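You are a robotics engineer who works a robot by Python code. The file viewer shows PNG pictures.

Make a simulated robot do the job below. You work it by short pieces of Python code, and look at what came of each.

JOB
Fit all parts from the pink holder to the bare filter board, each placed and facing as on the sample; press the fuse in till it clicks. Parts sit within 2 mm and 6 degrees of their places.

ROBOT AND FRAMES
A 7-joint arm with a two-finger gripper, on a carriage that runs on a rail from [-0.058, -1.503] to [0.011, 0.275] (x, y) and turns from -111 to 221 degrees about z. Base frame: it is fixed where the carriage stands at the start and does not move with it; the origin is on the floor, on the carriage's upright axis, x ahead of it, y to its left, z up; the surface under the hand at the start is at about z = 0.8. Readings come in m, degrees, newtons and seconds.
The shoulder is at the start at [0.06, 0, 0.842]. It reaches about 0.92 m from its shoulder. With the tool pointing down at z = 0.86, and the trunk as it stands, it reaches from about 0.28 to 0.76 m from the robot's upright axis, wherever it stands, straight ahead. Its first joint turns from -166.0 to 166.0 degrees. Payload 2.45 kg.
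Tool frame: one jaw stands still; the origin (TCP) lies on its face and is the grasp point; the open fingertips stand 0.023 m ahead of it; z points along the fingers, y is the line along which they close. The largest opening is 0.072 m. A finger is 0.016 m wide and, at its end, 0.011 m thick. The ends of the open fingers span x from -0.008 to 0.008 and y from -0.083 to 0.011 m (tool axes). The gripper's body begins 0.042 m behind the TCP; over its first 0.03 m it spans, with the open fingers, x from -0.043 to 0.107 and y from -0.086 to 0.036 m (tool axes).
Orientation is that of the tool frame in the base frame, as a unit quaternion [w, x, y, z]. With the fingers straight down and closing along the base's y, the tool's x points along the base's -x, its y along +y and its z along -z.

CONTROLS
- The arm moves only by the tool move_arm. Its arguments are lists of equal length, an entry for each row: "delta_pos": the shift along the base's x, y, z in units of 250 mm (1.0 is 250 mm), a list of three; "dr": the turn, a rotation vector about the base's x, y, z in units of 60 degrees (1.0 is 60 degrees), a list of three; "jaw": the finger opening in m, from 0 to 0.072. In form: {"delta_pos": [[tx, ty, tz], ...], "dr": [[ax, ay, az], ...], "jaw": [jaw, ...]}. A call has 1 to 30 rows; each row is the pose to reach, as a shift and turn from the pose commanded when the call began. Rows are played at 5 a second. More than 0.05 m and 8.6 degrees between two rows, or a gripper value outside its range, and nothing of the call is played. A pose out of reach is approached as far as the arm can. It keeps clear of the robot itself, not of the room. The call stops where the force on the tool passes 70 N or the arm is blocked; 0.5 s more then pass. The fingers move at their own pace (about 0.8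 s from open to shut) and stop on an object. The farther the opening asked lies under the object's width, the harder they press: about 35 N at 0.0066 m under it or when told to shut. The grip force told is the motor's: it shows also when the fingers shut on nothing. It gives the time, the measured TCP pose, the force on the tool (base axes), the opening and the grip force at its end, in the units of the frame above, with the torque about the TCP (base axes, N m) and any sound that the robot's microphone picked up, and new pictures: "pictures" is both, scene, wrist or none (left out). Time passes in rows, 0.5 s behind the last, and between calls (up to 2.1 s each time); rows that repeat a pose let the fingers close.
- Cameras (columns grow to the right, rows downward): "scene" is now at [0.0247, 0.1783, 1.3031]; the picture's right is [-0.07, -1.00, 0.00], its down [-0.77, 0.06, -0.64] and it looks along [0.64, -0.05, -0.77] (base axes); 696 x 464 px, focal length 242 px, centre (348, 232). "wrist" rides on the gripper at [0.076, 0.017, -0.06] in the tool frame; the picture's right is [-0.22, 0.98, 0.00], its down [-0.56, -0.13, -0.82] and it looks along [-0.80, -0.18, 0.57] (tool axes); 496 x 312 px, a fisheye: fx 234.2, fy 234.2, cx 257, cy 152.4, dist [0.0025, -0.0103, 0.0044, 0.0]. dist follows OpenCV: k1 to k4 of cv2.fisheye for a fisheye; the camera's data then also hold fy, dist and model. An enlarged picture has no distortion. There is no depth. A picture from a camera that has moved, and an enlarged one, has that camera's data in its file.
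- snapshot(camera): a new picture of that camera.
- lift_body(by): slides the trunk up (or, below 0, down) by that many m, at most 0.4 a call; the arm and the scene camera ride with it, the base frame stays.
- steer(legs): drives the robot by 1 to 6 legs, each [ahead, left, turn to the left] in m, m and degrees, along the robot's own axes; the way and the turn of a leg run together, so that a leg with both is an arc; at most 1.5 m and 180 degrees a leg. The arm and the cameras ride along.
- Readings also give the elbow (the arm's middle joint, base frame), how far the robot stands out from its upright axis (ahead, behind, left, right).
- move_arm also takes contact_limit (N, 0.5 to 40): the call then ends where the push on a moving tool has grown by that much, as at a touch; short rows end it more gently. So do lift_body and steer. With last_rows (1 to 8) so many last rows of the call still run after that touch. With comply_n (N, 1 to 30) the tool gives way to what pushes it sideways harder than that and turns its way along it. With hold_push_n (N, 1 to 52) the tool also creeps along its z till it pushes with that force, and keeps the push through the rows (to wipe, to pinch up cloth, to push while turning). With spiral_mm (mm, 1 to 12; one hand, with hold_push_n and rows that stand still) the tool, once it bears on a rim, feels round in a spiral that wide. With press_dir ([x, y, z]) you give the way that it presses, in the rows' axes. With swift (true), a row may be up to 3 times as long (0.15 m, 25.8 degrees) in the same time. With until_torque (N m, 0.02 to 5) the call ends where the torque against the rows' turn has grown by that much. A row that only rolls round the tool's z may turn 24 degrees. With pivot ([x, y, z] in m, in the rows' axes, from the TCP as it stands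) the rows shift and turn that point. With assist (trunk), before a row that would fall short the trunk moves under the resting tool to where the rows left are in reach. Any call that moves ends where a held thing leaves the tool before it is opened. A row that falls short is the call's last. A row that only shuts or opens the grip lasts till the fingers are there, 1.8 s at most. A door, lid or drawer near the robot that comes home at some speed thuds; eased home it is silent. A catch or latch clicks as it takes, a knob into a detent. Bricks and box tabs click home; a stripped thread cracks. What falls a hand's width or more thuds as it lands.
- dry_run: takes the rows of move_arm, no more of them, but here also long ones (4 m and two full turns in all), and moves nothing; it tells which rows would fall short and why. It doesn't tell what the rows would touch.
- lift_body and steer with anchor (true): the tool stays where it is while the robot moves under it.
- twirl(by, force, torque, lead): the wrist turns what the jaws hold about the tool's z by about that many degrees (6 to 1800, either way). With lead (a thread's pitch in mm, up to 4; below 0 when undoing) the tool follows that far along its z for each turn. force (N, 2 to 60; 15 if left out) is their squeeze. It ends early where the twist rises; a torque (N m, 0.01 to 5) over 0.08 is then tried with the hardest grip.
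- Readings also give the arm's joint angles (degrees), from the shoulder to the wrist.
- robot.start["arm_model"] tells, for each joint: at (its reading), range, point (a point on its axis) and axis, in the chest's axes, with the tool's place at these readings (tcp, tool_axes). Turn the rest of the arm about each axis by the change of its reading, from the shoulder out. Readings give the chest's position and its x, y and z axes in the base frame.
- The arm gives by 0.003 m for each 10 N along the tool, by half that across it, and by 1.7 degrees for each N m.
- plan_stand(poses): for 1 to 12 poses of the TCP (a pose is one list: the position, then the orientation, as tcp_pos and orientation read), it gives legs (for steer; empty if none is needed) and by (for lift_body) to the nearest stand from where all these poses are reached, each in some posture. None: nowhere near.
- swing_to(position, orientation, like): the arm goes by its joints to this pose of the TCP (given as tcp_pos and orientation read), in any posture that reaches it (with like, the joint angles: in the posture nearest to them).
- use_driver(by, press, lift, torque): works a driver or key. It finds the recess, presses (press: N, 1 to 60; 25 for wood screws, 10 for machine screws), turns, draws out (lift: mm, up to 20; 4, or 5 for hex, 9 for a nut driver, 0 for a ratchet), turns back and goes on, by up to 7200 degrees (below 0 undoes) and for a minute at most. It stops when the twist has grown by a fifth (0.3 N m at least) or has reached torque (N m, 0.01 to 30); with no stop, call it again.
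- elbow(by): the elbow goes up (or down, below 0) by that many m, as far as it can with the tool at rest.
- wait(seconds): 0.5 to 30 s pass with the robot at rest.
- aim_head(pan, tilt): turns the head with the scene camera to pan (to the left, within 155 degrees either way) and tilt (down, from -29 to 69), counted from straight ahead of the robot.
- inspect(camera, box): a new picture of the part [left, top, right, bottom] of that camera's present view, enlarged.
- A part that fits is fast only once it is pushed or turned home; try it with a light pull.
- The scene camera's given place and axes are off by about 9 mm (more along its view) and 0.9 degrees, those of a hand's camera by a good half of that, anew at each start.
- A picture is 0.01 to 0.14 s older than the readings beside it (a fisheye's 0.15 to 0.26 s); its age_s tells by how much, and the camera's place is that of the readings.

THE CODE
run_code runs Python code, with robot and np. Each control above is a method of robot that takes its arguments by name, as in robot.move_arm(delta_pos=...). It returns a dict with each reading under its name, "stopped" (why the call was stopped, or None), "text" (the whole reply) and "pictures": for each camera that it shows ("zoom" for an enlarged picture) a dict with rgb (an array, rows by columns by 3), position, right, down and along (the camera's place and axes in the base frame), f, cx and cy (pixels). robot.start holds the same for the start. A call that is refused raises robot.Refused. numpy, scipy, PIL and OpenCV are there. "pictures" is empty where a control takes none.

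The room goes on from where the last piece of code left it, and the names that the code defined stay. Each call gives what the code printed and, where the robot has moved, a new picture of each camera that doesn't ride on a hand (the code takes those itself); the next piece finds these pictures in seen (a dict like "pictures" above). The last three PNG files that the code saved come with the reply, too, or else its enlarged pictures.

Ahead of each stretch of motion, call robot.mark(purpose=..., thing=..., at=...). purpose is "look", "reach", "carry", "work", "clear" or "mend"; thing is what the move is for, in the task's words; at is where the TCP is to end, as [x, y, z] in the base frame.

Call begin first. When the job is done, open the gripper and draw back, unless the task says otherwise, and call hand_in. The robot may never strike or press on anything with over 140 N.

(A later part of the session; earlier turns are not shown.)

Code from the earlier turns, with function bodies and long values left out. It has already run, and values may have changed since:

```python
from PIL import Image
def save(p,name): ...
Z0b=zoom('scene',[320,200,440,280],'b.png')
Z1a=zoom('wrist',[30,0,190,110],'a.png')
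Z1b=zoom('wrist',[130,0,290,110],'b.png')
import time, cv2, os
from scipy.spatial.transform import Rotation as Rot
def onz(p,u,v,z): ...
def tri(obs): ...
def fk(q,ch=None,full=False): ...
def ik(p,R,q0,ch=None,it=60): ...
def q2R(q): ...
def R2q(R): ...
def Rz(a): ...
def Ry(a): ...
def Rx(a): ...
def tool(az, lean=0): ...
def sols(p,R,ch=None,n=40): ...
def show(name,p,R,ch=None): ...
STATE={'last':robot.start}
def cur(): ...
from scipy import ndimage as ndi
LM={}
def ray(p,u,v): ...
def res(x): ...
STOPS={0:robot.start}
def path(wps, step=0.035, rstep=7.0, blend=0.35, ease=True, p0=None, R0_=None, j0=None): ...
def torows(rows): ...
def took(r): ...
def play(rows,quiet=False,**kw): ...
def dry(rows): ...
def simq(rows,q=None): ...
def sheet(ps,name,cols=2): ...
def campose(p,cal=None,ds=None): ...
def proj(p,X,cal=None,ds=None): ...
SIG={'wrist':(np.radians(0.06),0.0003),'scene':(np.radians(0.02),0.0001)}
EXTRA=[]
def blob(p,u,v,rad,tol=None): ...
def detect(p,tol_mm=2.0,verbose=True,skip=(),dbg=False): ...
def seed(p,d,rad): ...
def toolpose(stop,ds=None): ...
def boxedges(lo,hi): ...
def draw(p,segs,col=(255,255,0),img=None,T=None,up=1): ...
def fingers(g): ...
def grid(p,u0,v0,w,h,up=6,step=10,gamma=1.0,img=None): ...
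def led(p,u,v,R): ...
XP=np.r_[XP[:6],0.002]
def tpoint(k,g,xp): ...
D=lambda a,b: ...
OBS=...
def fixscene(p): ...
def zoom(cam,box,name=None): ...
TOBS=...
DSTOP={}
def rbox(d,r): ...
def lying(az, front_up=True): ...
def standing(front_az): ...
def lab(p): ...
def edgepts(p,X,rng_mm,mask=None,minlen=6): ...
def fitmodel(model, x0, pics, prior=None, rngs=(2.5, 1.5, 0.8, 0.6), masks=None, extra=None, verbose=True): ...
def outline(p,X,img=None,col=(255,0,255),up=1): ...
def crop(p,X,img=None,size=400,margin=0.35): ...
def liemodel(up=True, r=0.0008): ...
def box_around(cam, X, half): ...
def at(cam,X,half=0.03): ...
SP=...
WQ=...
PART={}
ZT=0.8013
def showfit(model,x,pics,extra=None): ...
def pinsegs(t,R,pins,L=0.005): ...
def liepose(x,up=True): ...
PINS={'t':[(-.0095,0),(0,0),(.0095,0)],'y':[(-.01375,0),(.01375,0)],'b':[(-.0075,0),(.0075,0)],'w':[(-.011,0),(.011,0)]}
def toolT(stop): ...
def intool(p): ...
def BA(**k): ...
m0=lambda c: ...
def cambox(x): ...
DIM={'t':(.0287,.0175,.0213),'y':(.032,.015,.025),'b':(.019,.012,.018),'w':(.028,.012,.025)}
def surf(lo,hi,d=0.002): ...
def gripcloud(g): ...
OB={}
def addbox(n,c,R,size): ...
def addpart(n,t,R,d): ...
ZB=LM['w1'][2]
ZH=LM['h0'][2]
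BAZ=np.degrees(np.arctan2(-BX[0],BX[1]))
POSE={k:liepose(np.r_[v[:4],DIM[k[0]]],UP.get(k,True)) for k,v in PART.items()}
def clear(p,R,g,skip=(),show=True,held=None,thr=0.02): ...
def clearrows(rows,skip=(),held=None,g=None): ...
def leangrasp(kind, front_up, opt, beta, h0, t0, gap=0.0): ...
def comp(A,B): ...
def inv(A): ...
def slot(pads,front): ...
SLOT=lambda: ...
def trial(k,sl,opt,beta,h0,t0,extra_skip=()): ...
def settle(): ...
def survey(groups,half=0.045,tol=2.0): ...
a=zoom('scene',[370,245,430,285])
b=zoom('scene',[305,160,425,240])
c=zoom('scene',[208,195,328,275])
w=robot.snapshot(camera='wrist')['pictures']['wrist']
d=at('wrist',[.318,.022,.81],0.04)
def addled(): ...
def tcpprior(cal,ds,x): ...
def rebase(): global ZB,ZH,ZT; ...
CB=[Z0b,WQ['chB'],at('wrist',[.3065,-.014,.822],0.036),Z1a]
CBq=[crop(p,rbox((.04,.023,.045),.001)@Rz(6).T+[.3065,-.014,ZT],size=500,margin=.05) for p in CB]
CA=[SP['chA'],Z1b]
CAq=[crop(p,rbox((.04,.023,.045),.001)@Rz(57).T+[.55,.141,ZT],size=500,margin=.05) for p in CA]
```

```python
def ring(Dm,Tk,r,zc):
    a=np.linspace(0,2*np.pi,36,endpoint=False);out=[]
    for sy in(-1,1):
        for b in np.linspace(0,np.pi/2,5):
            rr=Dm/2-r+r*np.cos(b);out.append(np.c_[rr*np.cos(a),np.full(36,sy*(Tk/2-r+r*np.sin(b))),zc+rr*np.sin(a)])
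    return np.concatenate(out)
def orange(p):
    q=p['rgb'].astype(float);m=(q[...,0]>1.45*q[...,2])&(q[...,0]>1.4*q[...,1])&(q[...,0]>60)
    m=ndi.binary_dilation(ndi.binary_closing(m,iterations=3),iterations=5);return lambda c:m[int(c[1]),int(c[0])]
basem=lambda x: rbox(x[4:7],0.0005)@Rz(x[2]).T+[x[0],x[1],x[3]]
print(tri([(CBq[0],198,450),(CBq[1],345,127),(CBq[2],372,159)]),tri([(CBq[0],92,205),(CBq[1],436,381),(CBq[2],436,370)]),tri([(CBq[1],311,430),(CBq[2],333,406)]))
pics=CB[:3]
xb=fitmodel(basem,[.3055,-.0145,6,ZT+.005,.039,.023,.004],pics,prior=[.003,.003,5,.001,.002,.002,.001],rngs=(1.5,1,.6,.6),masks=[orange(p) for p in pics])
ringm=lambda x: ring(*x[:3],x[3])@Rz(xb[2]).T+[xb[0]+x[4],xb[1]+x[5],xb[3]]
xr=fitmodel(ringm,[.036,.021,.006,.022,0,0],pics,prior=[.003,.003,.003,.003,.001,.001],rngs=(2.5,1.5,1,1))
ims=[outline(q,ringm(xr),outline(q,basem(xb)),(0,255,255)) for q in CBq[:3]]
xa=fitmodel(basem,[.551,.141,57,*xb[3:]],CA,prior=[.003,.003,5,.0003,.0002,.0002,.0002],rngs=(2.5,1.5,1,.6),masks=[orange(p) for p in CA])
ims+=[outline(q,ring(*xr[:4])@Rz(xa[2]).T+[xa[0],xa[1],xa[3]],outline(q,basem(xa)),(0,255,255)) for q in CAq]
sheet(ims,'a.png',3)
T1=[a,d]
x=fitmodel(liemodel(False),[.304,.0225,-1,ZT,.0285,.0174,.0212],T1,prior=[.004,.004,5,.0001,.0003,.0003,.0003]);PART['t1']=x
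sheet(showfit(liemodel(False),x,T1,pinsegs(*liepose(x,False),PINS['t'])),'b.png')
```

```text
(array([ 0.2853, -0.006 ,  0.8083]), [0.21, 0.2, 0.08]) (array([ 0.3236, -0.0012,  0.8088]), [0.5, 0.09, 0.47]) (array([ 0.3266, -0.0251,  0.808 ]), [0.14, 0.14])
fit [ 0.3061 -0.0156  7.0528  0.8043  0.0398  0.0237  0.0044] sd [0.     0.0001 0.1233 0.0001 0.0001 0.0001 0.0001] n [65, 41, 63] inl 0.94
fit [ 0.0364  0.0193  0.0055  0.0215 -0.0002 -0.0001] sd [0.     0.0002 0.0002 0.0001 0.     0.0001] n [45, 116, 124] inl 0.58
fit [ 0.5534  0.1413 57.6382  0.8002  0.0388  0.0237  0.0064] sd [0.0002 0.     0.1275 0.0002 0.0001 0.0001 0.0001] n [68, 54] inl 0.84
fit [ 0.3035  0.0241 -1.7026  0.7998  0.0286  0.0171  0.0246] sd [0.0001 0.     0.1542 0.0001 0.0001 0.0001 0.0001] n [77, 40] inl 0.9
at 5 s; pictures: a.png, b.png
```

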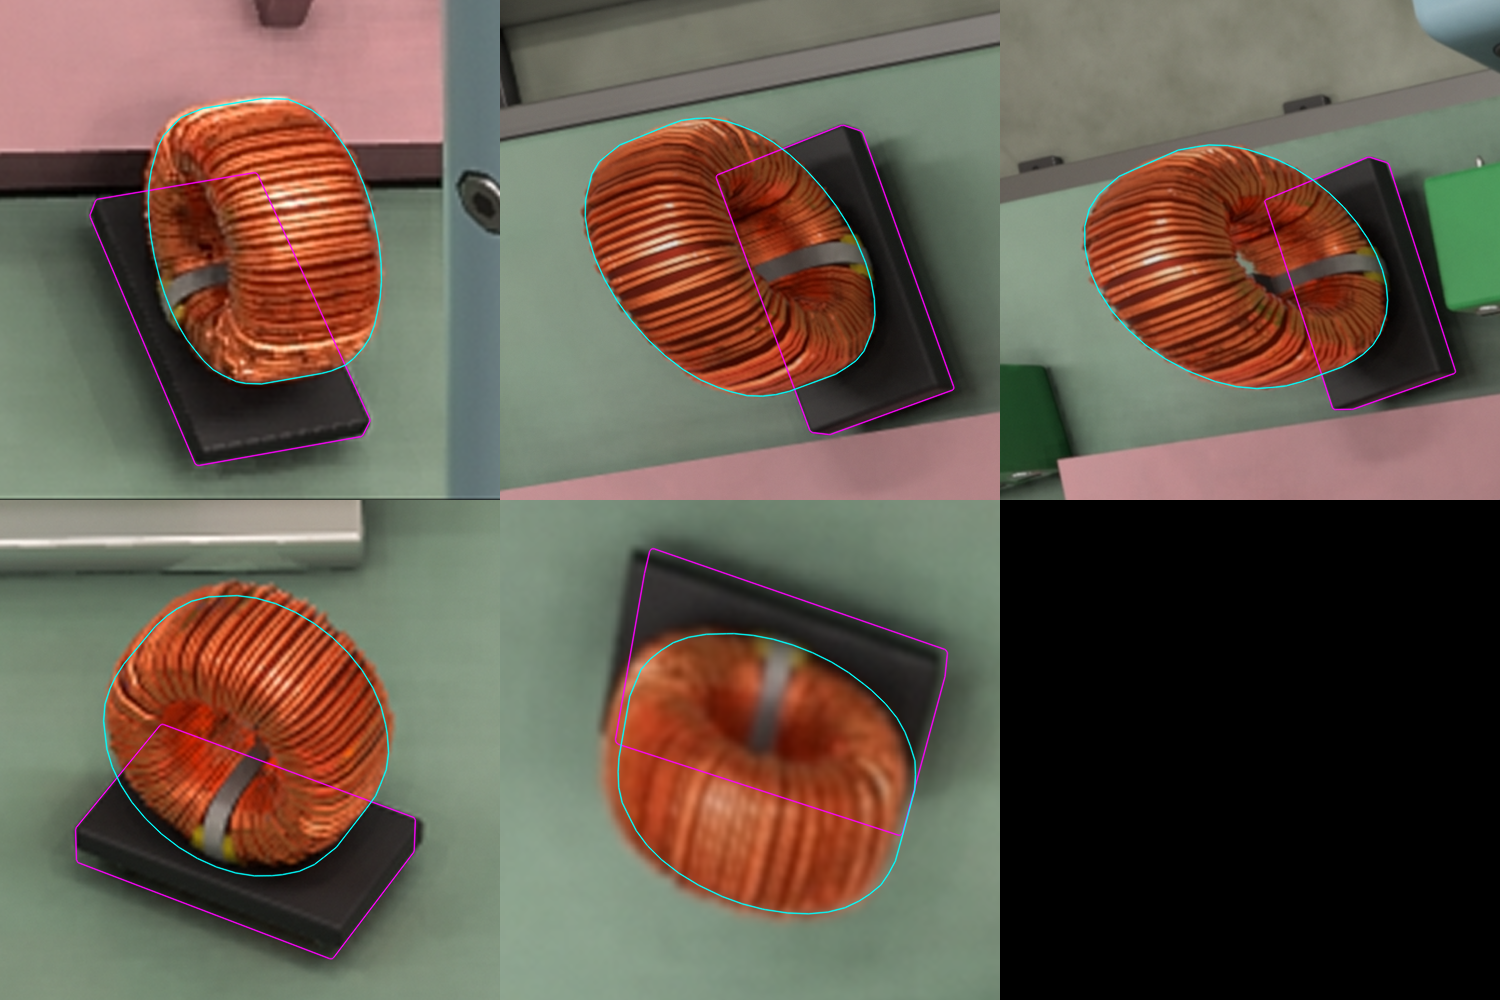

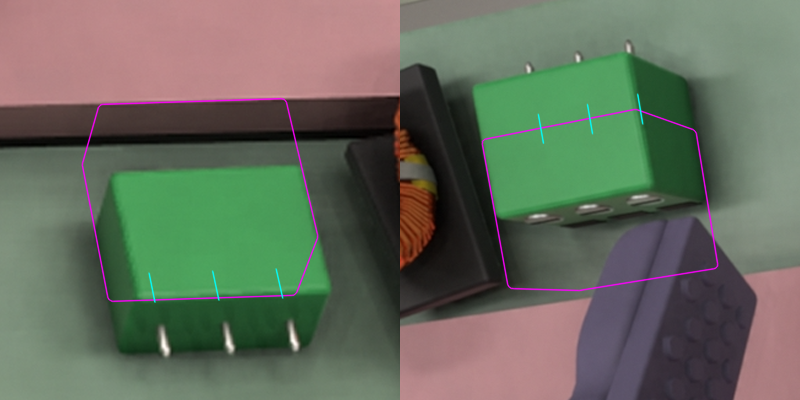

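```python
def fitmodel(model,x0,pics,prior=None,rngs=(2.5,1.5,0.8,0.6),masks=None,extra=None,verbose=True):
    x=np.array(x0,float);x0=x.copy();pr=np.array(prior,float)
    for rg in rngs:
        E=[edgepts(p,model(x),rg,None if masks is None else masks[k]) for k,p in enumerate(pics)]
        EE=[(p,*map(np.array,zip(*e))) for p,e in zip(pics,E) if e]
        def res(y):
            X=model(y);r=[]
            for p,i,j,a,c,nrm,sc in EE:
                uv=proj(p,X);r.append(((uv[i]*(1-a[:,None])+uv[j]*a[:,None]-c)*nrm).sum(1)/np.maximum(0.5,0.0001*sc))
            return np.concatenate(r)
        fs=1.0 if rg<1.1 else 3.0
        for it in range(8):
            r=res(x);w=1/(1+(r/(fs*(3 if it<2 else 1)))**2)/4   # /4: neighbouring edge points are not independent
            J=np.stack([(res(x+np.eye(len(x))[j]*pr[j]*1e-2)-r)/1e-2 for j in range(len(x))],1)
            H=J.T@(J*w[:,None])+np.eye(len(x));g=J.T@(w*r)+(x-x0)/pr
            if extra is not None:
                re=extra(x);Je=np.stack([(extra(x+np.eye(len(x))[j]*pr[j]*1e-2)-re)/1e-2 for j in range(len(x))],1);H=H+Je.T@Je;g=g+Je.T@re
            x=x-np.linalg.solve(H,g)*pr
    sd=np.sqrt(np.diag(np.linalg.inv(H)))*pr
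    if verbose:print('fit',x.round(4),'sd',sd.round(4),'n',[len(e) for e in E],'inl',(np.abs(res(x))<1.5).mean().round(2))
    return x
x=fitmodel(liemodel(False),[.294,.0235,-1,ZT,.0287,.0175,.0213],T1,prior=[.004,.004,5,.0001,.0003,.0003,.0003]);PART['t1']=x
sheet(showfit(liemodel(False),x,T1,pinsegs(*liepose(x,False),PINS['t'])),'b.png')
POSE['t1']=liepose(x,False);addpart('t1',*POSE['t1'],DIM['t'])
POSE['chB']=(np.array([xb[0],xb[1],ZT+.0047]),Rz(xb[2]))
def addchoke(n,t,R): addpart(n+'base',t,R,(.04,.024,.0043));addbox(n,t+R@[0,0,.0215],R,(.0365,.020,.0365))
addchoke('chB',*POSE['chB'])
def sync(verbose=True):
    # best estimate of the true tool pose becomes the start of the next rows
    s_=STATE['stop'];t,R=toolpose(s_)
    if ('wrist',s_) not in DSTOP:t=(t+np.array(STATE['last']['tcp_pos']))/2
    if verbose:print('true-cmd mm',((t-STATE['cmd_p'])*1000).round(2),'deg',np.degrees(Rot.from_matrix(R@STATE['cmd_R'].T).as_rotvec()).round(2))
    STATE['cmd_p'],STATE['cmd_R']=t,R
sync()
GC=(np.array([0,.0098,.032]),tool(180))
p,R=comp(POSE['chB'],GC);pre=p+R[:,1]*.003+[0,0,.036]
rows=path([([.335,.055,.885],tool(184,-26),0.032),(pre+[0,.004,.008],R,0.028),(pre,R,0.028,.012)])
clearrows(rows);print(simq(rows)[[0,-1]].round(0));dry(rows)
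robot.mark(purpose='reach',thing='choke',at=p.round(4).tolist())
r=play(rows,quiet=True);print(r['stopped'],r['contact_force']);settle()
A=at('wrist',POSE['chB'][0]+[0,0,.018],0.036);w=robot.snapshot(camera='wrist')['pictures']['wrist']
t=survey([LM['h27'],LM['h25'],LM['h20'],LM['h10']],0.035)
sheet([outline(A,ringm(xr),outline(A,basem(xb)),(0,255,255)),w]+t,'a.png',3)
```

```text
fit [ 0.2946  0.0242 -1.1134  0.7998  0.0287  0.0172  0.0215] sd [0.     0.     0.1662 0.0001 0.0001 0.0001 0.0001] n [102, 109] inl 0.86
true-cmd mm [-0.08 -2.09  0.3 ] deg [ 0.04 -0.19 -0.1 ]
  path: fix/chB 6.0@9; mov/chB 8.1@9
[[-15.  23.  -3. 117. -23. 106. -26.   0.]
 [-11.  -8. -10. 142. -16.  54. -19.   0.]]
10 rows: every row is in reach
stop 5 err mm [ 0.918   1.8166 -1.2646] deg [-0.3572  0.2076  0.057 ]
None [0.4, 0.5, 0.5]
3 found; mean [ 2.2  -1.35] sd [0.32 0.52]
9 found; mean [ 3.33 -1.2 ] sd [0.58 0.51]
6 found; mean [ 0.14 -1.55] sd [0.22 0.18]
5 found; mean [ 0.14 -1.47] sd [0.33 0.24]
at 8 s; pictures: scene, b.png, a.png
```

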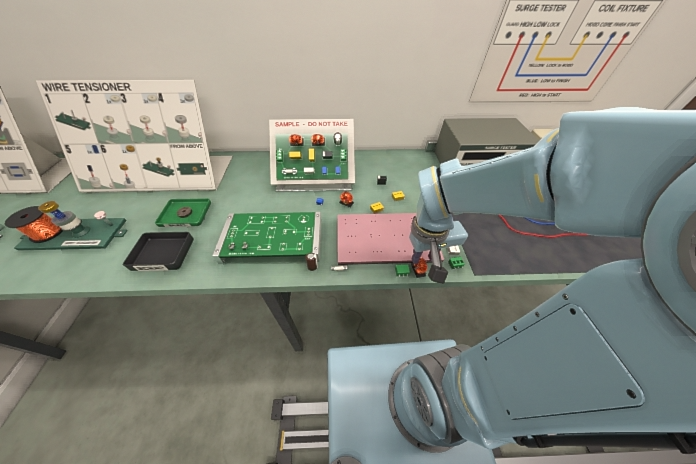

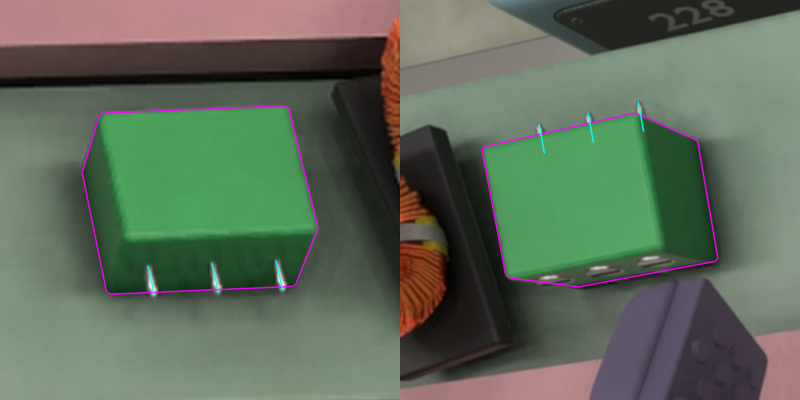

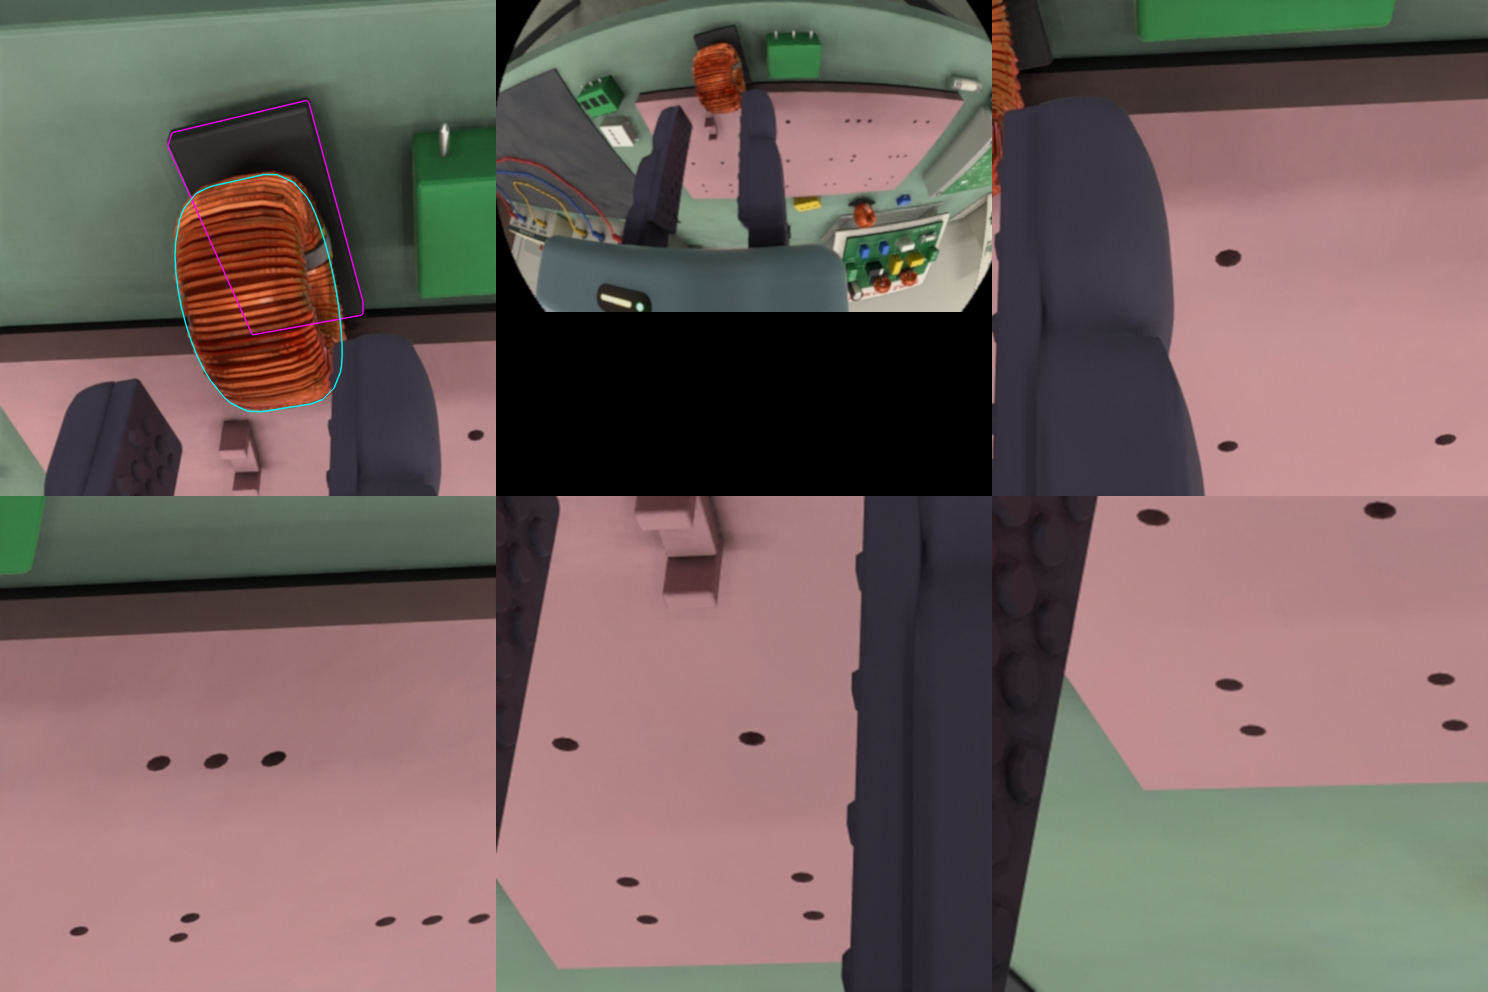

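```python
NOM=np.array([-0.08,-2.09,0.3])*1e-3
STATE['cmd_p']=STATE['cmd_p']-NOM
n=BA(its=3);rebase()
print('true-nominal',(toolpose(STATE['stop'])[0]-STATE['cmd_p'])*1000)
a1=zoom('wrist',[335,220,400,285]);a2=zoom('wrist',[360,225,425,290])
R6={k:at('wrist',X,0.028) for k,X in {'t2':[.318,-.11,.81],'w':[.36,-.12,.807],'t1':[.305,.024,.808]}.items()}
R6s=zoom('scene',[420,225,490,275])
sheet([a1,a2],'a.png');sheet(list(R6.values()),'b.png',3);sheet([R6s,zoom('scene',[395,200,485,290])],'c.png')
```

```text
scene [  0.15   0.21  -0.34   0.58   3.25 -10.79] [0.03 0.06 0.05 0.93 0.47 0.7 ]
wrist [-0.38  0.32  0.27  2.14 -2.84  7.66] [0.04 0.05 0.06 0.72 0.33 0.31]
zb,zh [0.8339 0.8119] [0.0004 0.0004] xy sd [0.0004 0.0008] XP [  0.     7.81  23.    23.09 -19.25 -58.88   1.55]
median res 0.2 outliers 1 of 219 prior chi2 28.9 tool res [ 0.6 -0.3  0.1  0.3  0.3  0.4  0.9  0.1  0.4  0.3  0.3 -0.6  0.2 -0.4 -0.4  0.5  0.1 -0.2 -0.  -0.1 -0.1 -0.  -0.1  0.4  0.3 -0.5 -0.9  0.5  0.8  0.6  0.6
 -0.9  0.9 -0.2 -1.2 -0.7]
('wrist', 0) [ 0.    0.03 -0.03 -0.61  0.27  0.3 ]
('wrist', 2) [ 0.03 -0.05  0.03 -0.01 -0.05 -0.32]
('wrist', 4) [ 0.04  0.05 -0.05 -0.4   0.59  0.14]
('wrist', 6) [-0.02 -0.04  0.01  0.49  0.11 -0.06]
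true-nominal [ 0.8446 -0.7585 -1.2322]
at 8 s; pictures: a.png, b.png, c.png
```

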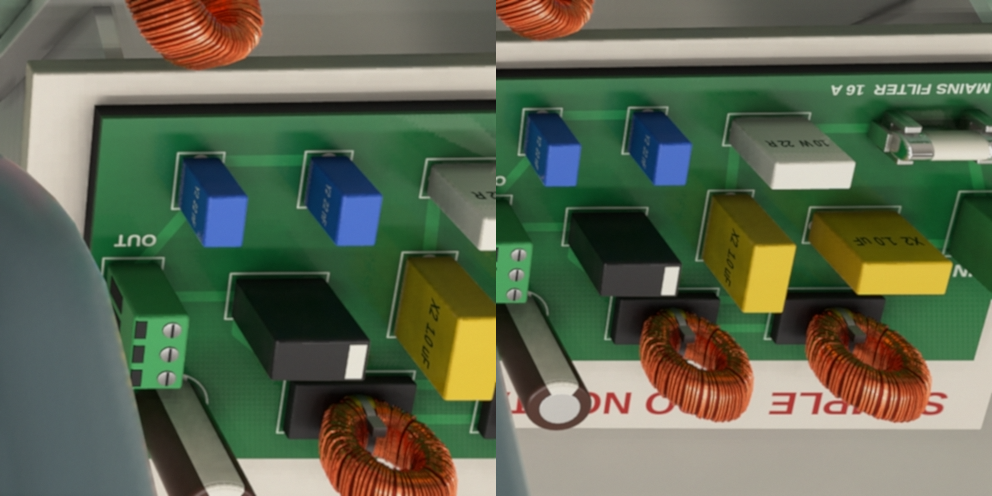

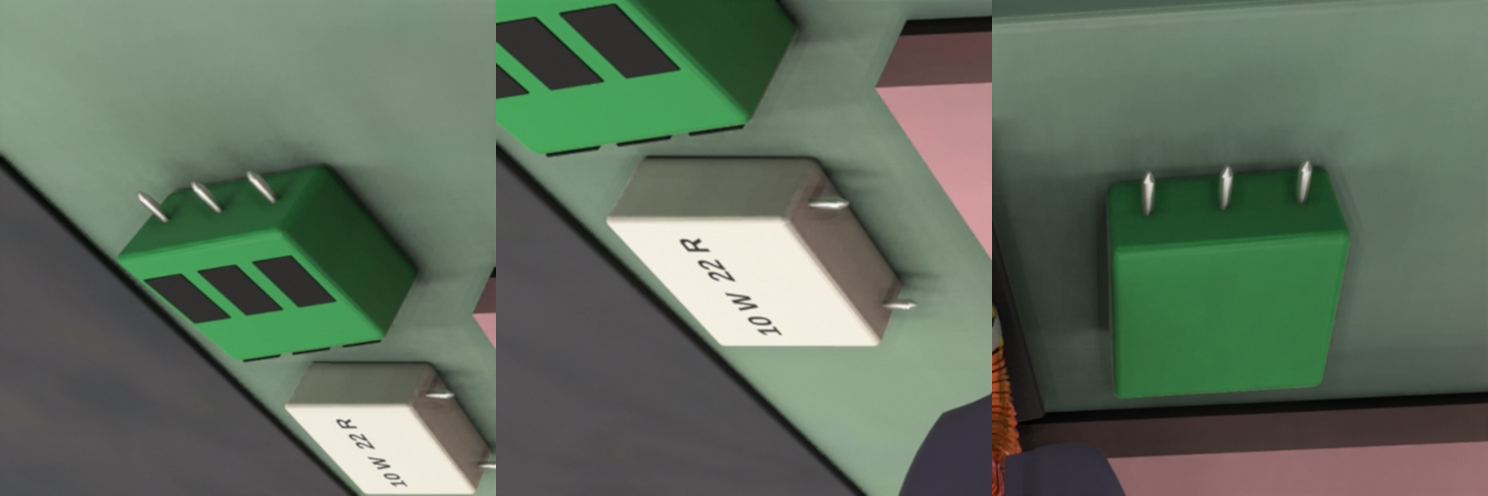

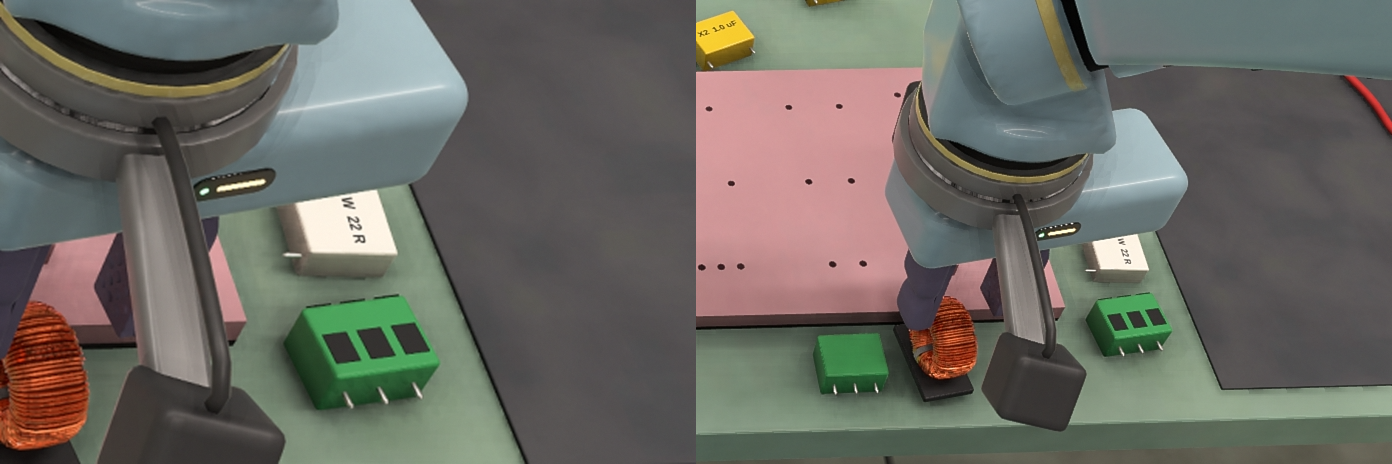

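```python
STATE['off']=np.zeros(3);STATE['offR']=np.eye(3)
def sync(verbose=True):
    s_=STATE['stop'];t,R=toolpose(s_)
    if ('wrist',s_) not in DSTOP:t=(t+np.array(STATE['last']['tcp_pos']))/2
    STATE['off']=STATE['off']+t-STATE['cmd_p'];STATE['offR']=R@STATE['cmd_R'].T@STATE['offR']
    if verbose:print('true-cmd mm',((t-STATE['cmd_p'])*1000).round(2),'deg',np.degrees(Rot.from_matrix(R@STATE['cmd_R'].T).as_rotvec()).round(2),'total',(STATE['off']*1000).round(1))
    STATE['cmd_p'],STATE['cmd_R']=t,R
sync()
pics=[Z0b,WQ['chB'],CB[2],A]
xb=fitmodel(basem,xb,pics,prior=[.003,.003,5,.001,.002,.002,.001],rngs=(1,.6,.6),masks=[orange(p) for p in pics])
POSE['chB']=(np.array([xb[0],xb[1],xb[3]]),Rz(xb[2]));addchoke('chB',*POSE['chB'])
p,R=comp(POSE['chB'],GC)
rows=path([(p+R[:,1]*.0025+[0,0,.006],R,0.028,.015),(p+R[:,1]*.0012,R,0.026,.008)])
rows+=[(p+R[:,1]*.0002,R,0.021),(p+R[:,1]*.0002,R,0.012)]
clearrows(rows[:-2]);print(len(rows))
r=play(rows);settle();print(STATE['last']['text'])
A1=at('wrist',POSE['chB'][0]+[0,0,.012],0.032);A2=at('scene',POSE['chB'][0]+[0,0,.018],0.035)
sheet([outline(q,ringm(xr),outline(q,basem(xb)),(0,255,255)) for q in(A1,A2)],'a.png')
```

```text
true-cmd mm [ 0.84 -0.76 -1.23] deg [-0.35  0.19 -0.03] total [ 0.8 -0.8 -1.2]
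fit [ 0.3059 -0.0155  7.2762  0.8039  0.0393  0.0231  0.0052] sd [0.     0.     0.1309 0.0001 0.0001 0.0001 0.0002] n [63, 42, 59, 75] inl 0.86
  path: fix/chB 1.0@3; fix/t1 1.6@2; fix/chBbase 4.7@3; mov/chB 5.5@0; mov/chBbase 6.2@3; mov/holder 10.9@3; fix/table 12.8@3; mov/table 12.8@3; fix/holder 17.1@3
6
clock: 9.7
tcp_pos: [0.304, -0.0034, 0.8373]
orientation: [0.001, -0.062, 0.998, 0.001]
contact_force: [0.9, 0.1, 1.1]
ft_torque: [-0.05, 0.01, -0.02]
grip_width: 0.0191
grasp_force: 26.8
joint angles: [-10.0, -3.6, -10.6, 145.4, -12.3, 44.2, -18.6]
elbow: [0.0749, -0.004, 1.2501]
joints allow a turn about the tool's z of: [190.0, -150.0]
trunk travel left (down, up): [-0.325, 0.265]
robot x, y, heading: [0.0015, 0.0024, -0.1]
stands out: [0.356, 0.228, 0.49, 1.718]
chest position: [0.001, -0.0002, 0.8432]
chest axes: [[1.0, 0.0, 0.0], [0.0, 1.0, 0.0], [0.0, 0.0, 1.0]]
head pan, tilt: [-4.2, 50.2]
stop 7 err mm [-0.6529  2.1947  1.3819] deg [ 0.1216 -0.1071 -0.1664]
clock: 10.2
tcp_pos: [0.3041, -0.0034, 0.8373]
orientation: [0.001, -0.062, 0.998, 0.001]
contact_force: [-0.6, 0.9, 0.6]
mean force: [-0.25, -0.61, 1.08]
ft_torque: [-0.01, -0.03, -0.01]
grip_width: 0.0191
grasp_force: 27.0
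joint angles: [-10.0, -3.6, -10.6, 145.4, -12.3, 44.2, -18.6]
elbow: [0.0749, -0.004, 1.2501]
trunk travel left (down, up): [-0.325, 0.265]
robot x, y, heading: [0.0015, 0.0024, -0.1]
stands out: [0.356, 0.228, 0.49, 1.718]
chest position: [0.001, -0.0002, 0.8432]
chest axes: [[1.0, 0.0, 0.0], [0.0, 1.0, 0.0], [0.0, 0.0, 1.0]]
head pan, tilt: [-4.2, 50.2]
at 10 s; pictures: scene, a.png
```

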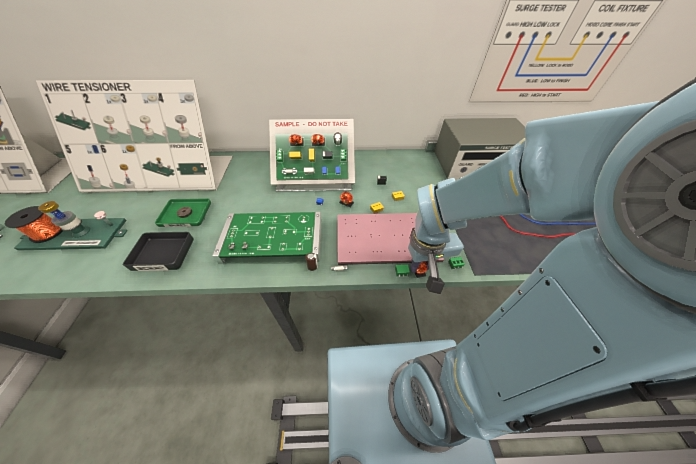

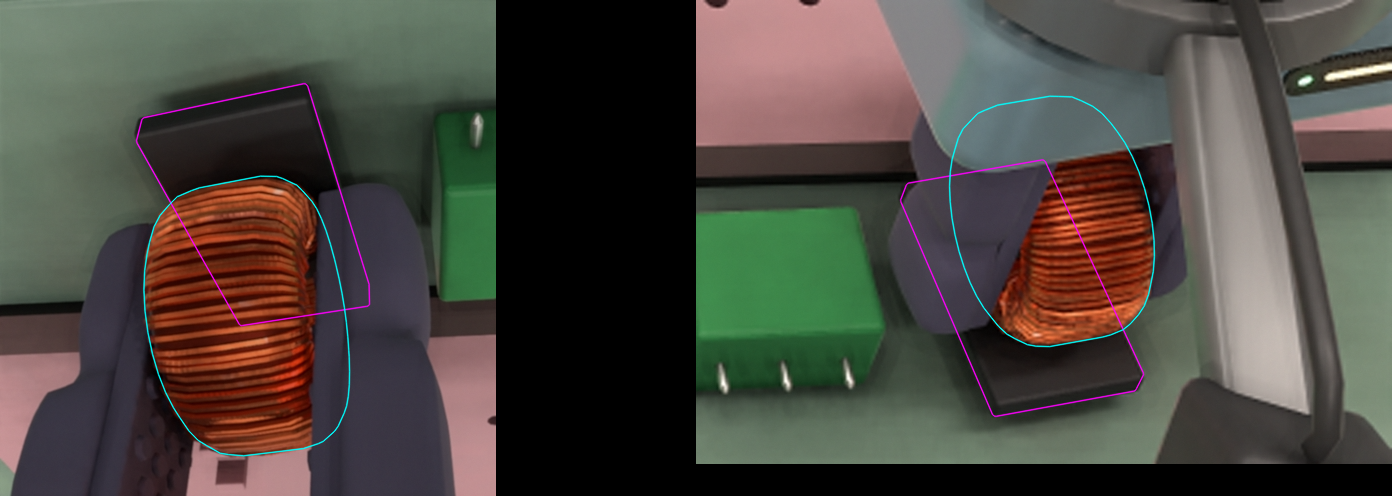

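```python
print(toolpose(STATE['stop'],{})[0],STATE['cmd_p'])
def fingermask(p,extra=None,both=False,g=None):
    # p: a picture in the tool frame
    m=np.zeros(p['rgb'].shape[:2],np.uint8)
    hulls=[surf([-.0088,-.0008,-.045],[.0088,.0128,.0238],1),surf([-.0088,0,-.045],[.0088,.016,.0],1),surf([-.026,-.08,-.085],[.026,.03,-.041],1)]
    if both:hulls+=[h*[1,-1,1]-[0,g+.001,0] for h in hulls[:2]]
    o,M=campose(p)
    for X in hulls:
        if ((X-o)@M[:,2]<0.005).any():continue
        cv2.fillConvexPoly(m,cv2.convexHull(np.clip(proj(p,X),-1e5,1e5).astype(np.int32)),1)
    return lambda c:bool(m[int(c[1]),int(c[0])]) or (extra is not None and extra(c))
def pert(T,x): return T[0]+x[:3],Rot.from_rotvec(np.radians(x[3:6])).as_matrix()@T[1]
def inhand(T0,body,pics,prior=(.001,.001,.001,1.5,1.5,1.5),rngs=(1.5,1,.6,.4),xm=None,pins=None,name='a.png',extra=None):
    tp=[intool(p) for p in pics];g=STATE['last']['grip_width']
    def model(x):
        t,R=pert(T0,x);return body@R.T+t
    ms=[fingermask(q,None if xm is None else xm(q),both=p['cam']=='scene',g=g) for q,p in zip(tp,pics)]
    x=fitmodel(model,np.zeros(6),tp,prior=prior,rngs=rngs,masks=ms,extra=None if extra is None else (lambda x:extra(pert(T0,x))))
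    T=pert(T0,x)
    sheet([draw(q,pinsegs(*T,pins) if pins else [],(0,255,255),outline(q,model(x))) for q in tp],name,3)
    return T
CHBASE=rbox((.0396,.0235,.004),.0005)
PINS['ch']=[(a_,b_) for a_ in(-.015,.015) for b_ in(-.0075,.0075)]
Tt=toolpose(STATE['stop']);H0=comp(inv(Tt),(POSE['chB'][0]+[0,0,.001],POSE['chB'][1]));print(H0)
HELD=inhand(H0,CHBASE,[A1,A2],xm=orange,pins=PINS['ch']);print(HELD)
def slots():
    s=SLOT();s['chL']=(np.mean([LM['chL%d'%i] for i in(1,2,3,4)],0),Rz(BAZ+90));s['chR']=(np.mean([LM['chR%d'%i] for i in(1,2,3,4)],0),Rz(BAZ+90));return s
def unsync():
    STATE['cmd_p']=STATE['cmd_p']-STATE['off']+OFF0;STATE['off']=OFF0.copy();STATE['cmd_R']=STATE['offR'].T@STATE['cmd_R'];STATE['offR']=np.eye(3)
OFF0=np.array([0.0002,-0.0008,-0.0004])
unsync()
p,R=comp(slots()['chR'],inv(HELD));print(p,R)
heldpts=np.r_[surf([-.02,-.012,-.005],[.02,.012,.004],.003),ring(*xr[:4])]@HELD[1].T+HELD[0]
p0,R0c=STATE['cmd_p'],STATE['cmd_R']
rows=path([(p0+[0,0,.03],R0c,None,.02),(p0+[.03,.04,.075],Rz(12)@R0c),(p+[-.02,-.05,.045],Rz(-12)@R),(p+[0,0,.013],R,None,.02)],step=0.04)
for k in('chB','chBbase'):OB.pop(k)
clearrows(rows,held=heldpts,g=.02);print(simq(rows)[[0,-1]].round(0));dry(rows)
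```

```text
[ 0.3032 -0.0052  0.836 ] [ 0.3047 -0.0056  0.8359]
(array([-0.0014, -0.0106,  0.0311]), array([[-1.    ,  0.0052, -0.0015],
       [ 0.0052,  1.    ,  0.0013],
       [ 0.0015,  0.0013, -1.    ]]))
fit [-0.0002 -0.0003  0.0009 -0.6071 -0.445   0.012 ] sd [0.0002 0.0002 0.0005 0.8686 1.1931 0.5141] n [52, 21] inl 1.0
(array([-0.0016, -0.0109,  0.032 ]), array([[-1.    ,  0.0051,  0.0063],
       [ 0.005 ,  0.9999, -0.0093],
       [-0.0063, -0.0092, -0.9999]]))
[0.4564 0.3209 0.8659] [[-0.0434 -0.999   0.009 ]
 [-0.999   0.0433 -0.0067]
 [ 0.0063 -0.0093 -0.9999]]
  path: held/holder 0.2@0; fix/t1 3.7@0; held/table 4.5@0; held/board 8.0@15; held/t1 10.7@1; mov/holder 14.0@0; mov/table 18.7@0; fix/holder 18.8@0; fix/table 18.9@0
[[-10.  -5. -11. 145. -13.  47. -20.   0.]
 [-31.  26.  11.  95. -26.  70. -62.   0.]]
16 rows: every row is in reach
at 10 s; pictures: scene
```

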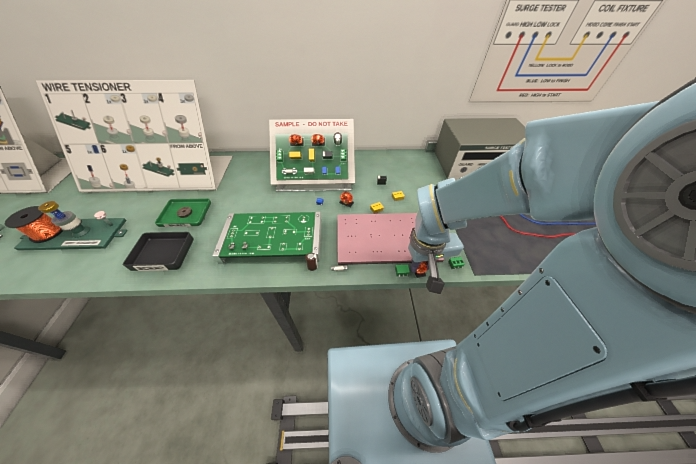

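```python
HELD=inhand(H0,CHBASE,[A1,A2],prior=(.001,.001,.001,.3,.3,.5),xm=orange,pins=PINS['ch'])
p,R=comp(slots()['chR'],inv(HELD))
rows=path([(p0+[-.002,0,.03],R0c,None,.02),(p0+[.03,.04,.075],Rz(12)@R0c),(p+[-.02,-.05,.045],Rz(-12)@R),(p+[0,0,.011],R,None,.02)],step=0.04)
clearrows(rows,held=heldpts,g=.02)
robot.mark(purpose='carry',thing='choke',at=p.round(4).tolist())
r=play(rows,quiet=True);print(r['stopped'],r['contact_force'],r['grip_width'],r['grasp_force']);settle()
t=survey([LM['ec1'],LM['re3'],LM['chL2'],LM['yA2'],LM['w1']],0.03,tol=1.5)
tt=toolpose(STATE['stop']);A1=at('wrist',comp(tt,HELD)[0]+[0,0,.003],0.032);A2=at('scene',comp(tt,HELD)[0]+[0,0,.005],0.03);G=at('scene',tt[0]+[0,0,.06],0.1)
sheet(t+[A1],'a.png',3);sheet([A2,G],'b.png')
```

```text
fit [-0.0002 -0.0004  0.0012 -0.0792 -0.0192  0.1953] sd [0.0001 0.0001 0.0002 0.28   0.2958 0.2718] n [52, 21] inl 1.0
  path: held/holder 0.5@0; fix/t1 3.7@0; held/table 4.5@0; held/board 6.0@15; held/t1 10.5@1; mov/holder 14.3@0; mov/table 18.7@0; fix/table 18.9@0; fix/holder 19.2@0
stop 9 err mm [ 0.3085  1.5941 -1.1644] deg [-0.3109 -0.0694 -0.1295]
None [0.1, 0.4, -0.4] 0.0191 35.0
3 found; mean [-9.37  2.01] sd [1.57 0.42]
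4 found; mean [-9.54  1.43] sd [1.44 0.36]
7 found; mean [-10.3    1.62] sd [2.19 0.1 ]
at 14 s; pictures: scene, a.png, b.png
```

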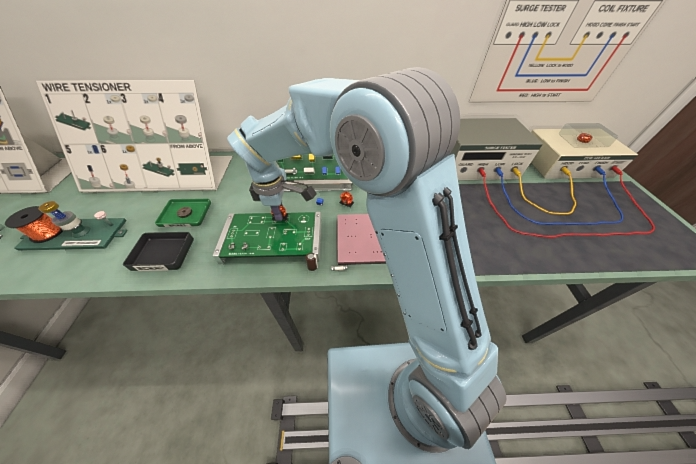

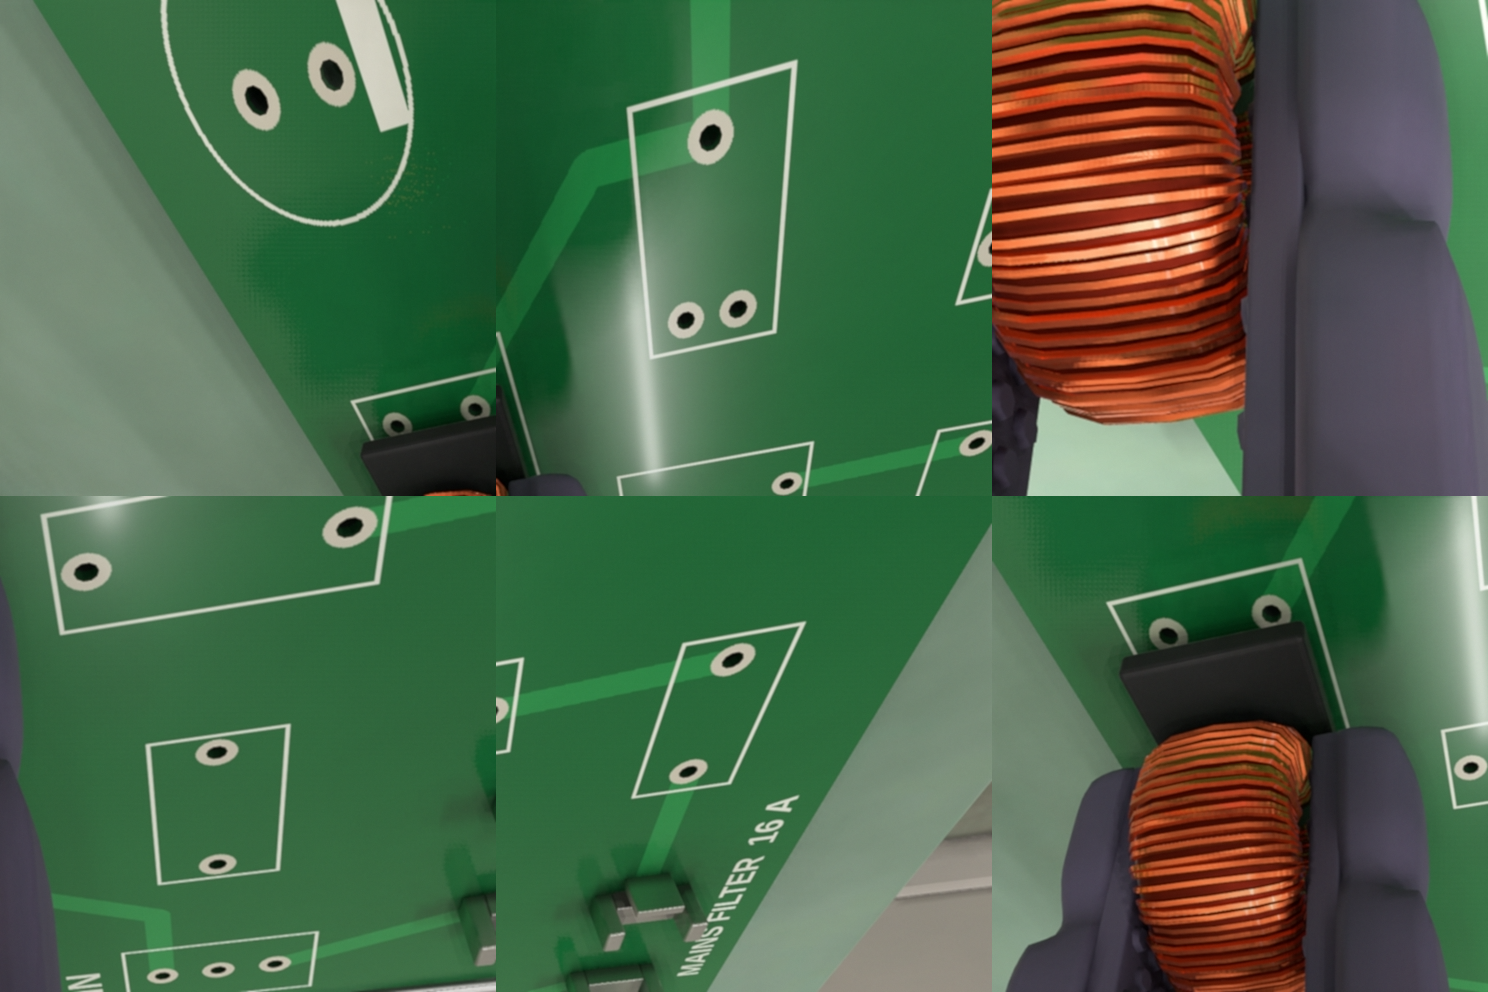

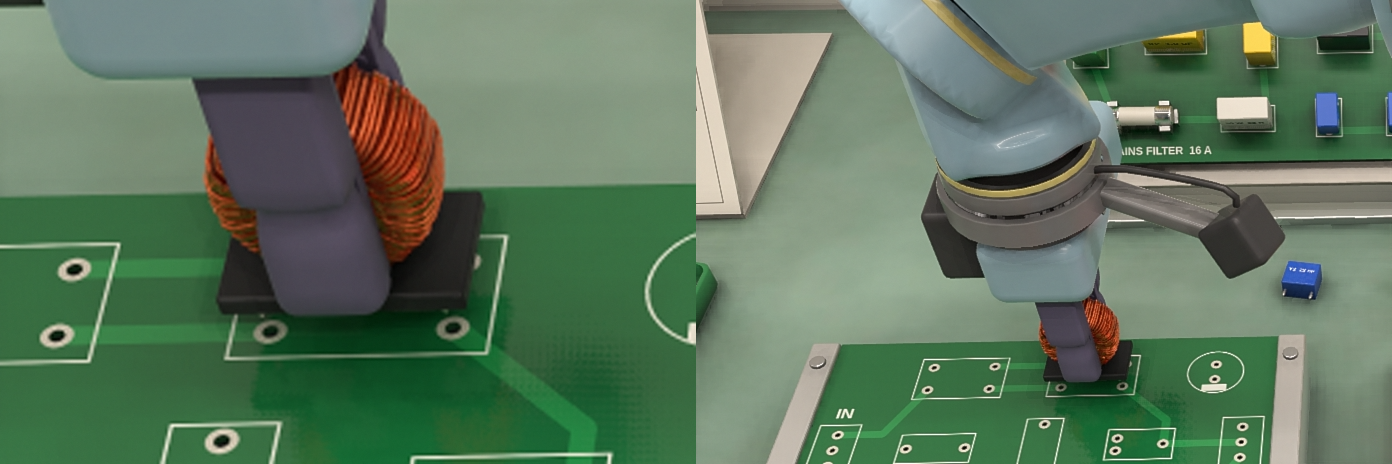

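```python
for p_ in t[:1]+t[2:3]+[A1]:OBS.extend(detect(p_,2.0))
OBS.extend(detect(A2,1.0))
t0=time.time();n=BA(its=3);rebase();print(time.time()-t0)
tt=toolpose(STATE['stop']);print('true-tcpread',(tt[0]-STATE['last']['tcp_pos'])*1000)
Hn=inhand(HELD,CHBASE,[A1,A2],prior=(.001,.001,.001,.5,.5,.7),xm=orange,pins=PINS['ch']);print(Hn)
def offslot(sl,H):
    T=comp(toolpose(STATE['stop']),H);print('part - place mm',((T[0]-sl[0])*1000).round(2),'deg',np.degrees(Rot.from_matrix(T[1]@sl[1].T).as_rotvec()).round(2))
offslot(slots()['chR'],Hn)
gt=intool(G)
mot=boxedges([-.043,-.015,-.085],[-.023,.015,-.05]);bd=boxedges([-.023,-.075,-.08],[.023,.026,-.042])
Image.fromarray(draw(gt,mot,(255,0,0),draw(gt,bd,up=2))).save('b.png')
```

```text
3 found; mean [-9.37  2.01] sd [1.57 0.42]
1 found; mean [-9.6   1.63] sd [0. 0.]
5 found; mean [0.61 1.35] sd [0.14 0.12]
scene [  0.16   0.22  -0.29  -0.16   3.15 -10.75] [0.03 0.05 0.04 0.55 0.43 0.64]
wrist [-0.35  0.3   0.31  2.75 -2.76  7.58] [0.04 0.05 0.05 0.33 0.29 0.26]
zb,zh [0.834 0.812] [0.0004 0.0004] xy sd [0.0003 0.0003] XP [  0.58   7.75  22.95  22.97 -18.71 -58.95   0.97]
median res 0.23 outliers 1 of 242 prior chi2 48.7 tool res [ 0.5 -0.5  0.1  0.4  0.   0.2  0.9  0.1  0.4  0.3  0.2 -0.8  0.2 -0.2 -0.4  0.3  0.  -0.3 -0.  -0.1 -0.1 -0.  -0.2  0.5  0.6 -0.8 -0.8  0.7  0.6  0.8  0.6
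 -0.9  1.1 -0.1 -1.1 -0.7 -0.4 -0.6 -0.8]
('wrist', 0) [-0.02 -0.   -0.04 -0.51  0.16  0.28]
('wrist', 2) [ 0.05 -0.07  0.03  0.06 -0.15 -0.23]
('wrist', 4) [ 0.05  0.04 -0.05 -0.38  0.59  0.24]
('wrist', 6) [-0.05 -0.06  0.    0.53  0.18 -0.1 ]
('wrist', 10) [-0.05  0.04  0.   -0.35  0.61  0.06]
1.3358447551727295
true-tcpread [-0.2084 -0.317  -0.406 ]
fit [ 0.0005  0.0013 -0.0009  0.1742 -0.0122  0.1049] sd [0.0001 0.0001 0.0001 0.3351 0.2487 0.2517] n [51, 50] inl 0.88
(array([-0.0011, -0.0097,  0.0313]), array([[-1.    , -0.    , -0.0009],
       [-0.    ,  1.    ,  0.003 ],
       [ 0.0009,  0.003 , -1.    ]]))
part - place mm [-1.85 -0.2  10.65] deg [-0.35 -0.19 -0.33]
at 14 s; pictures: b.png
```

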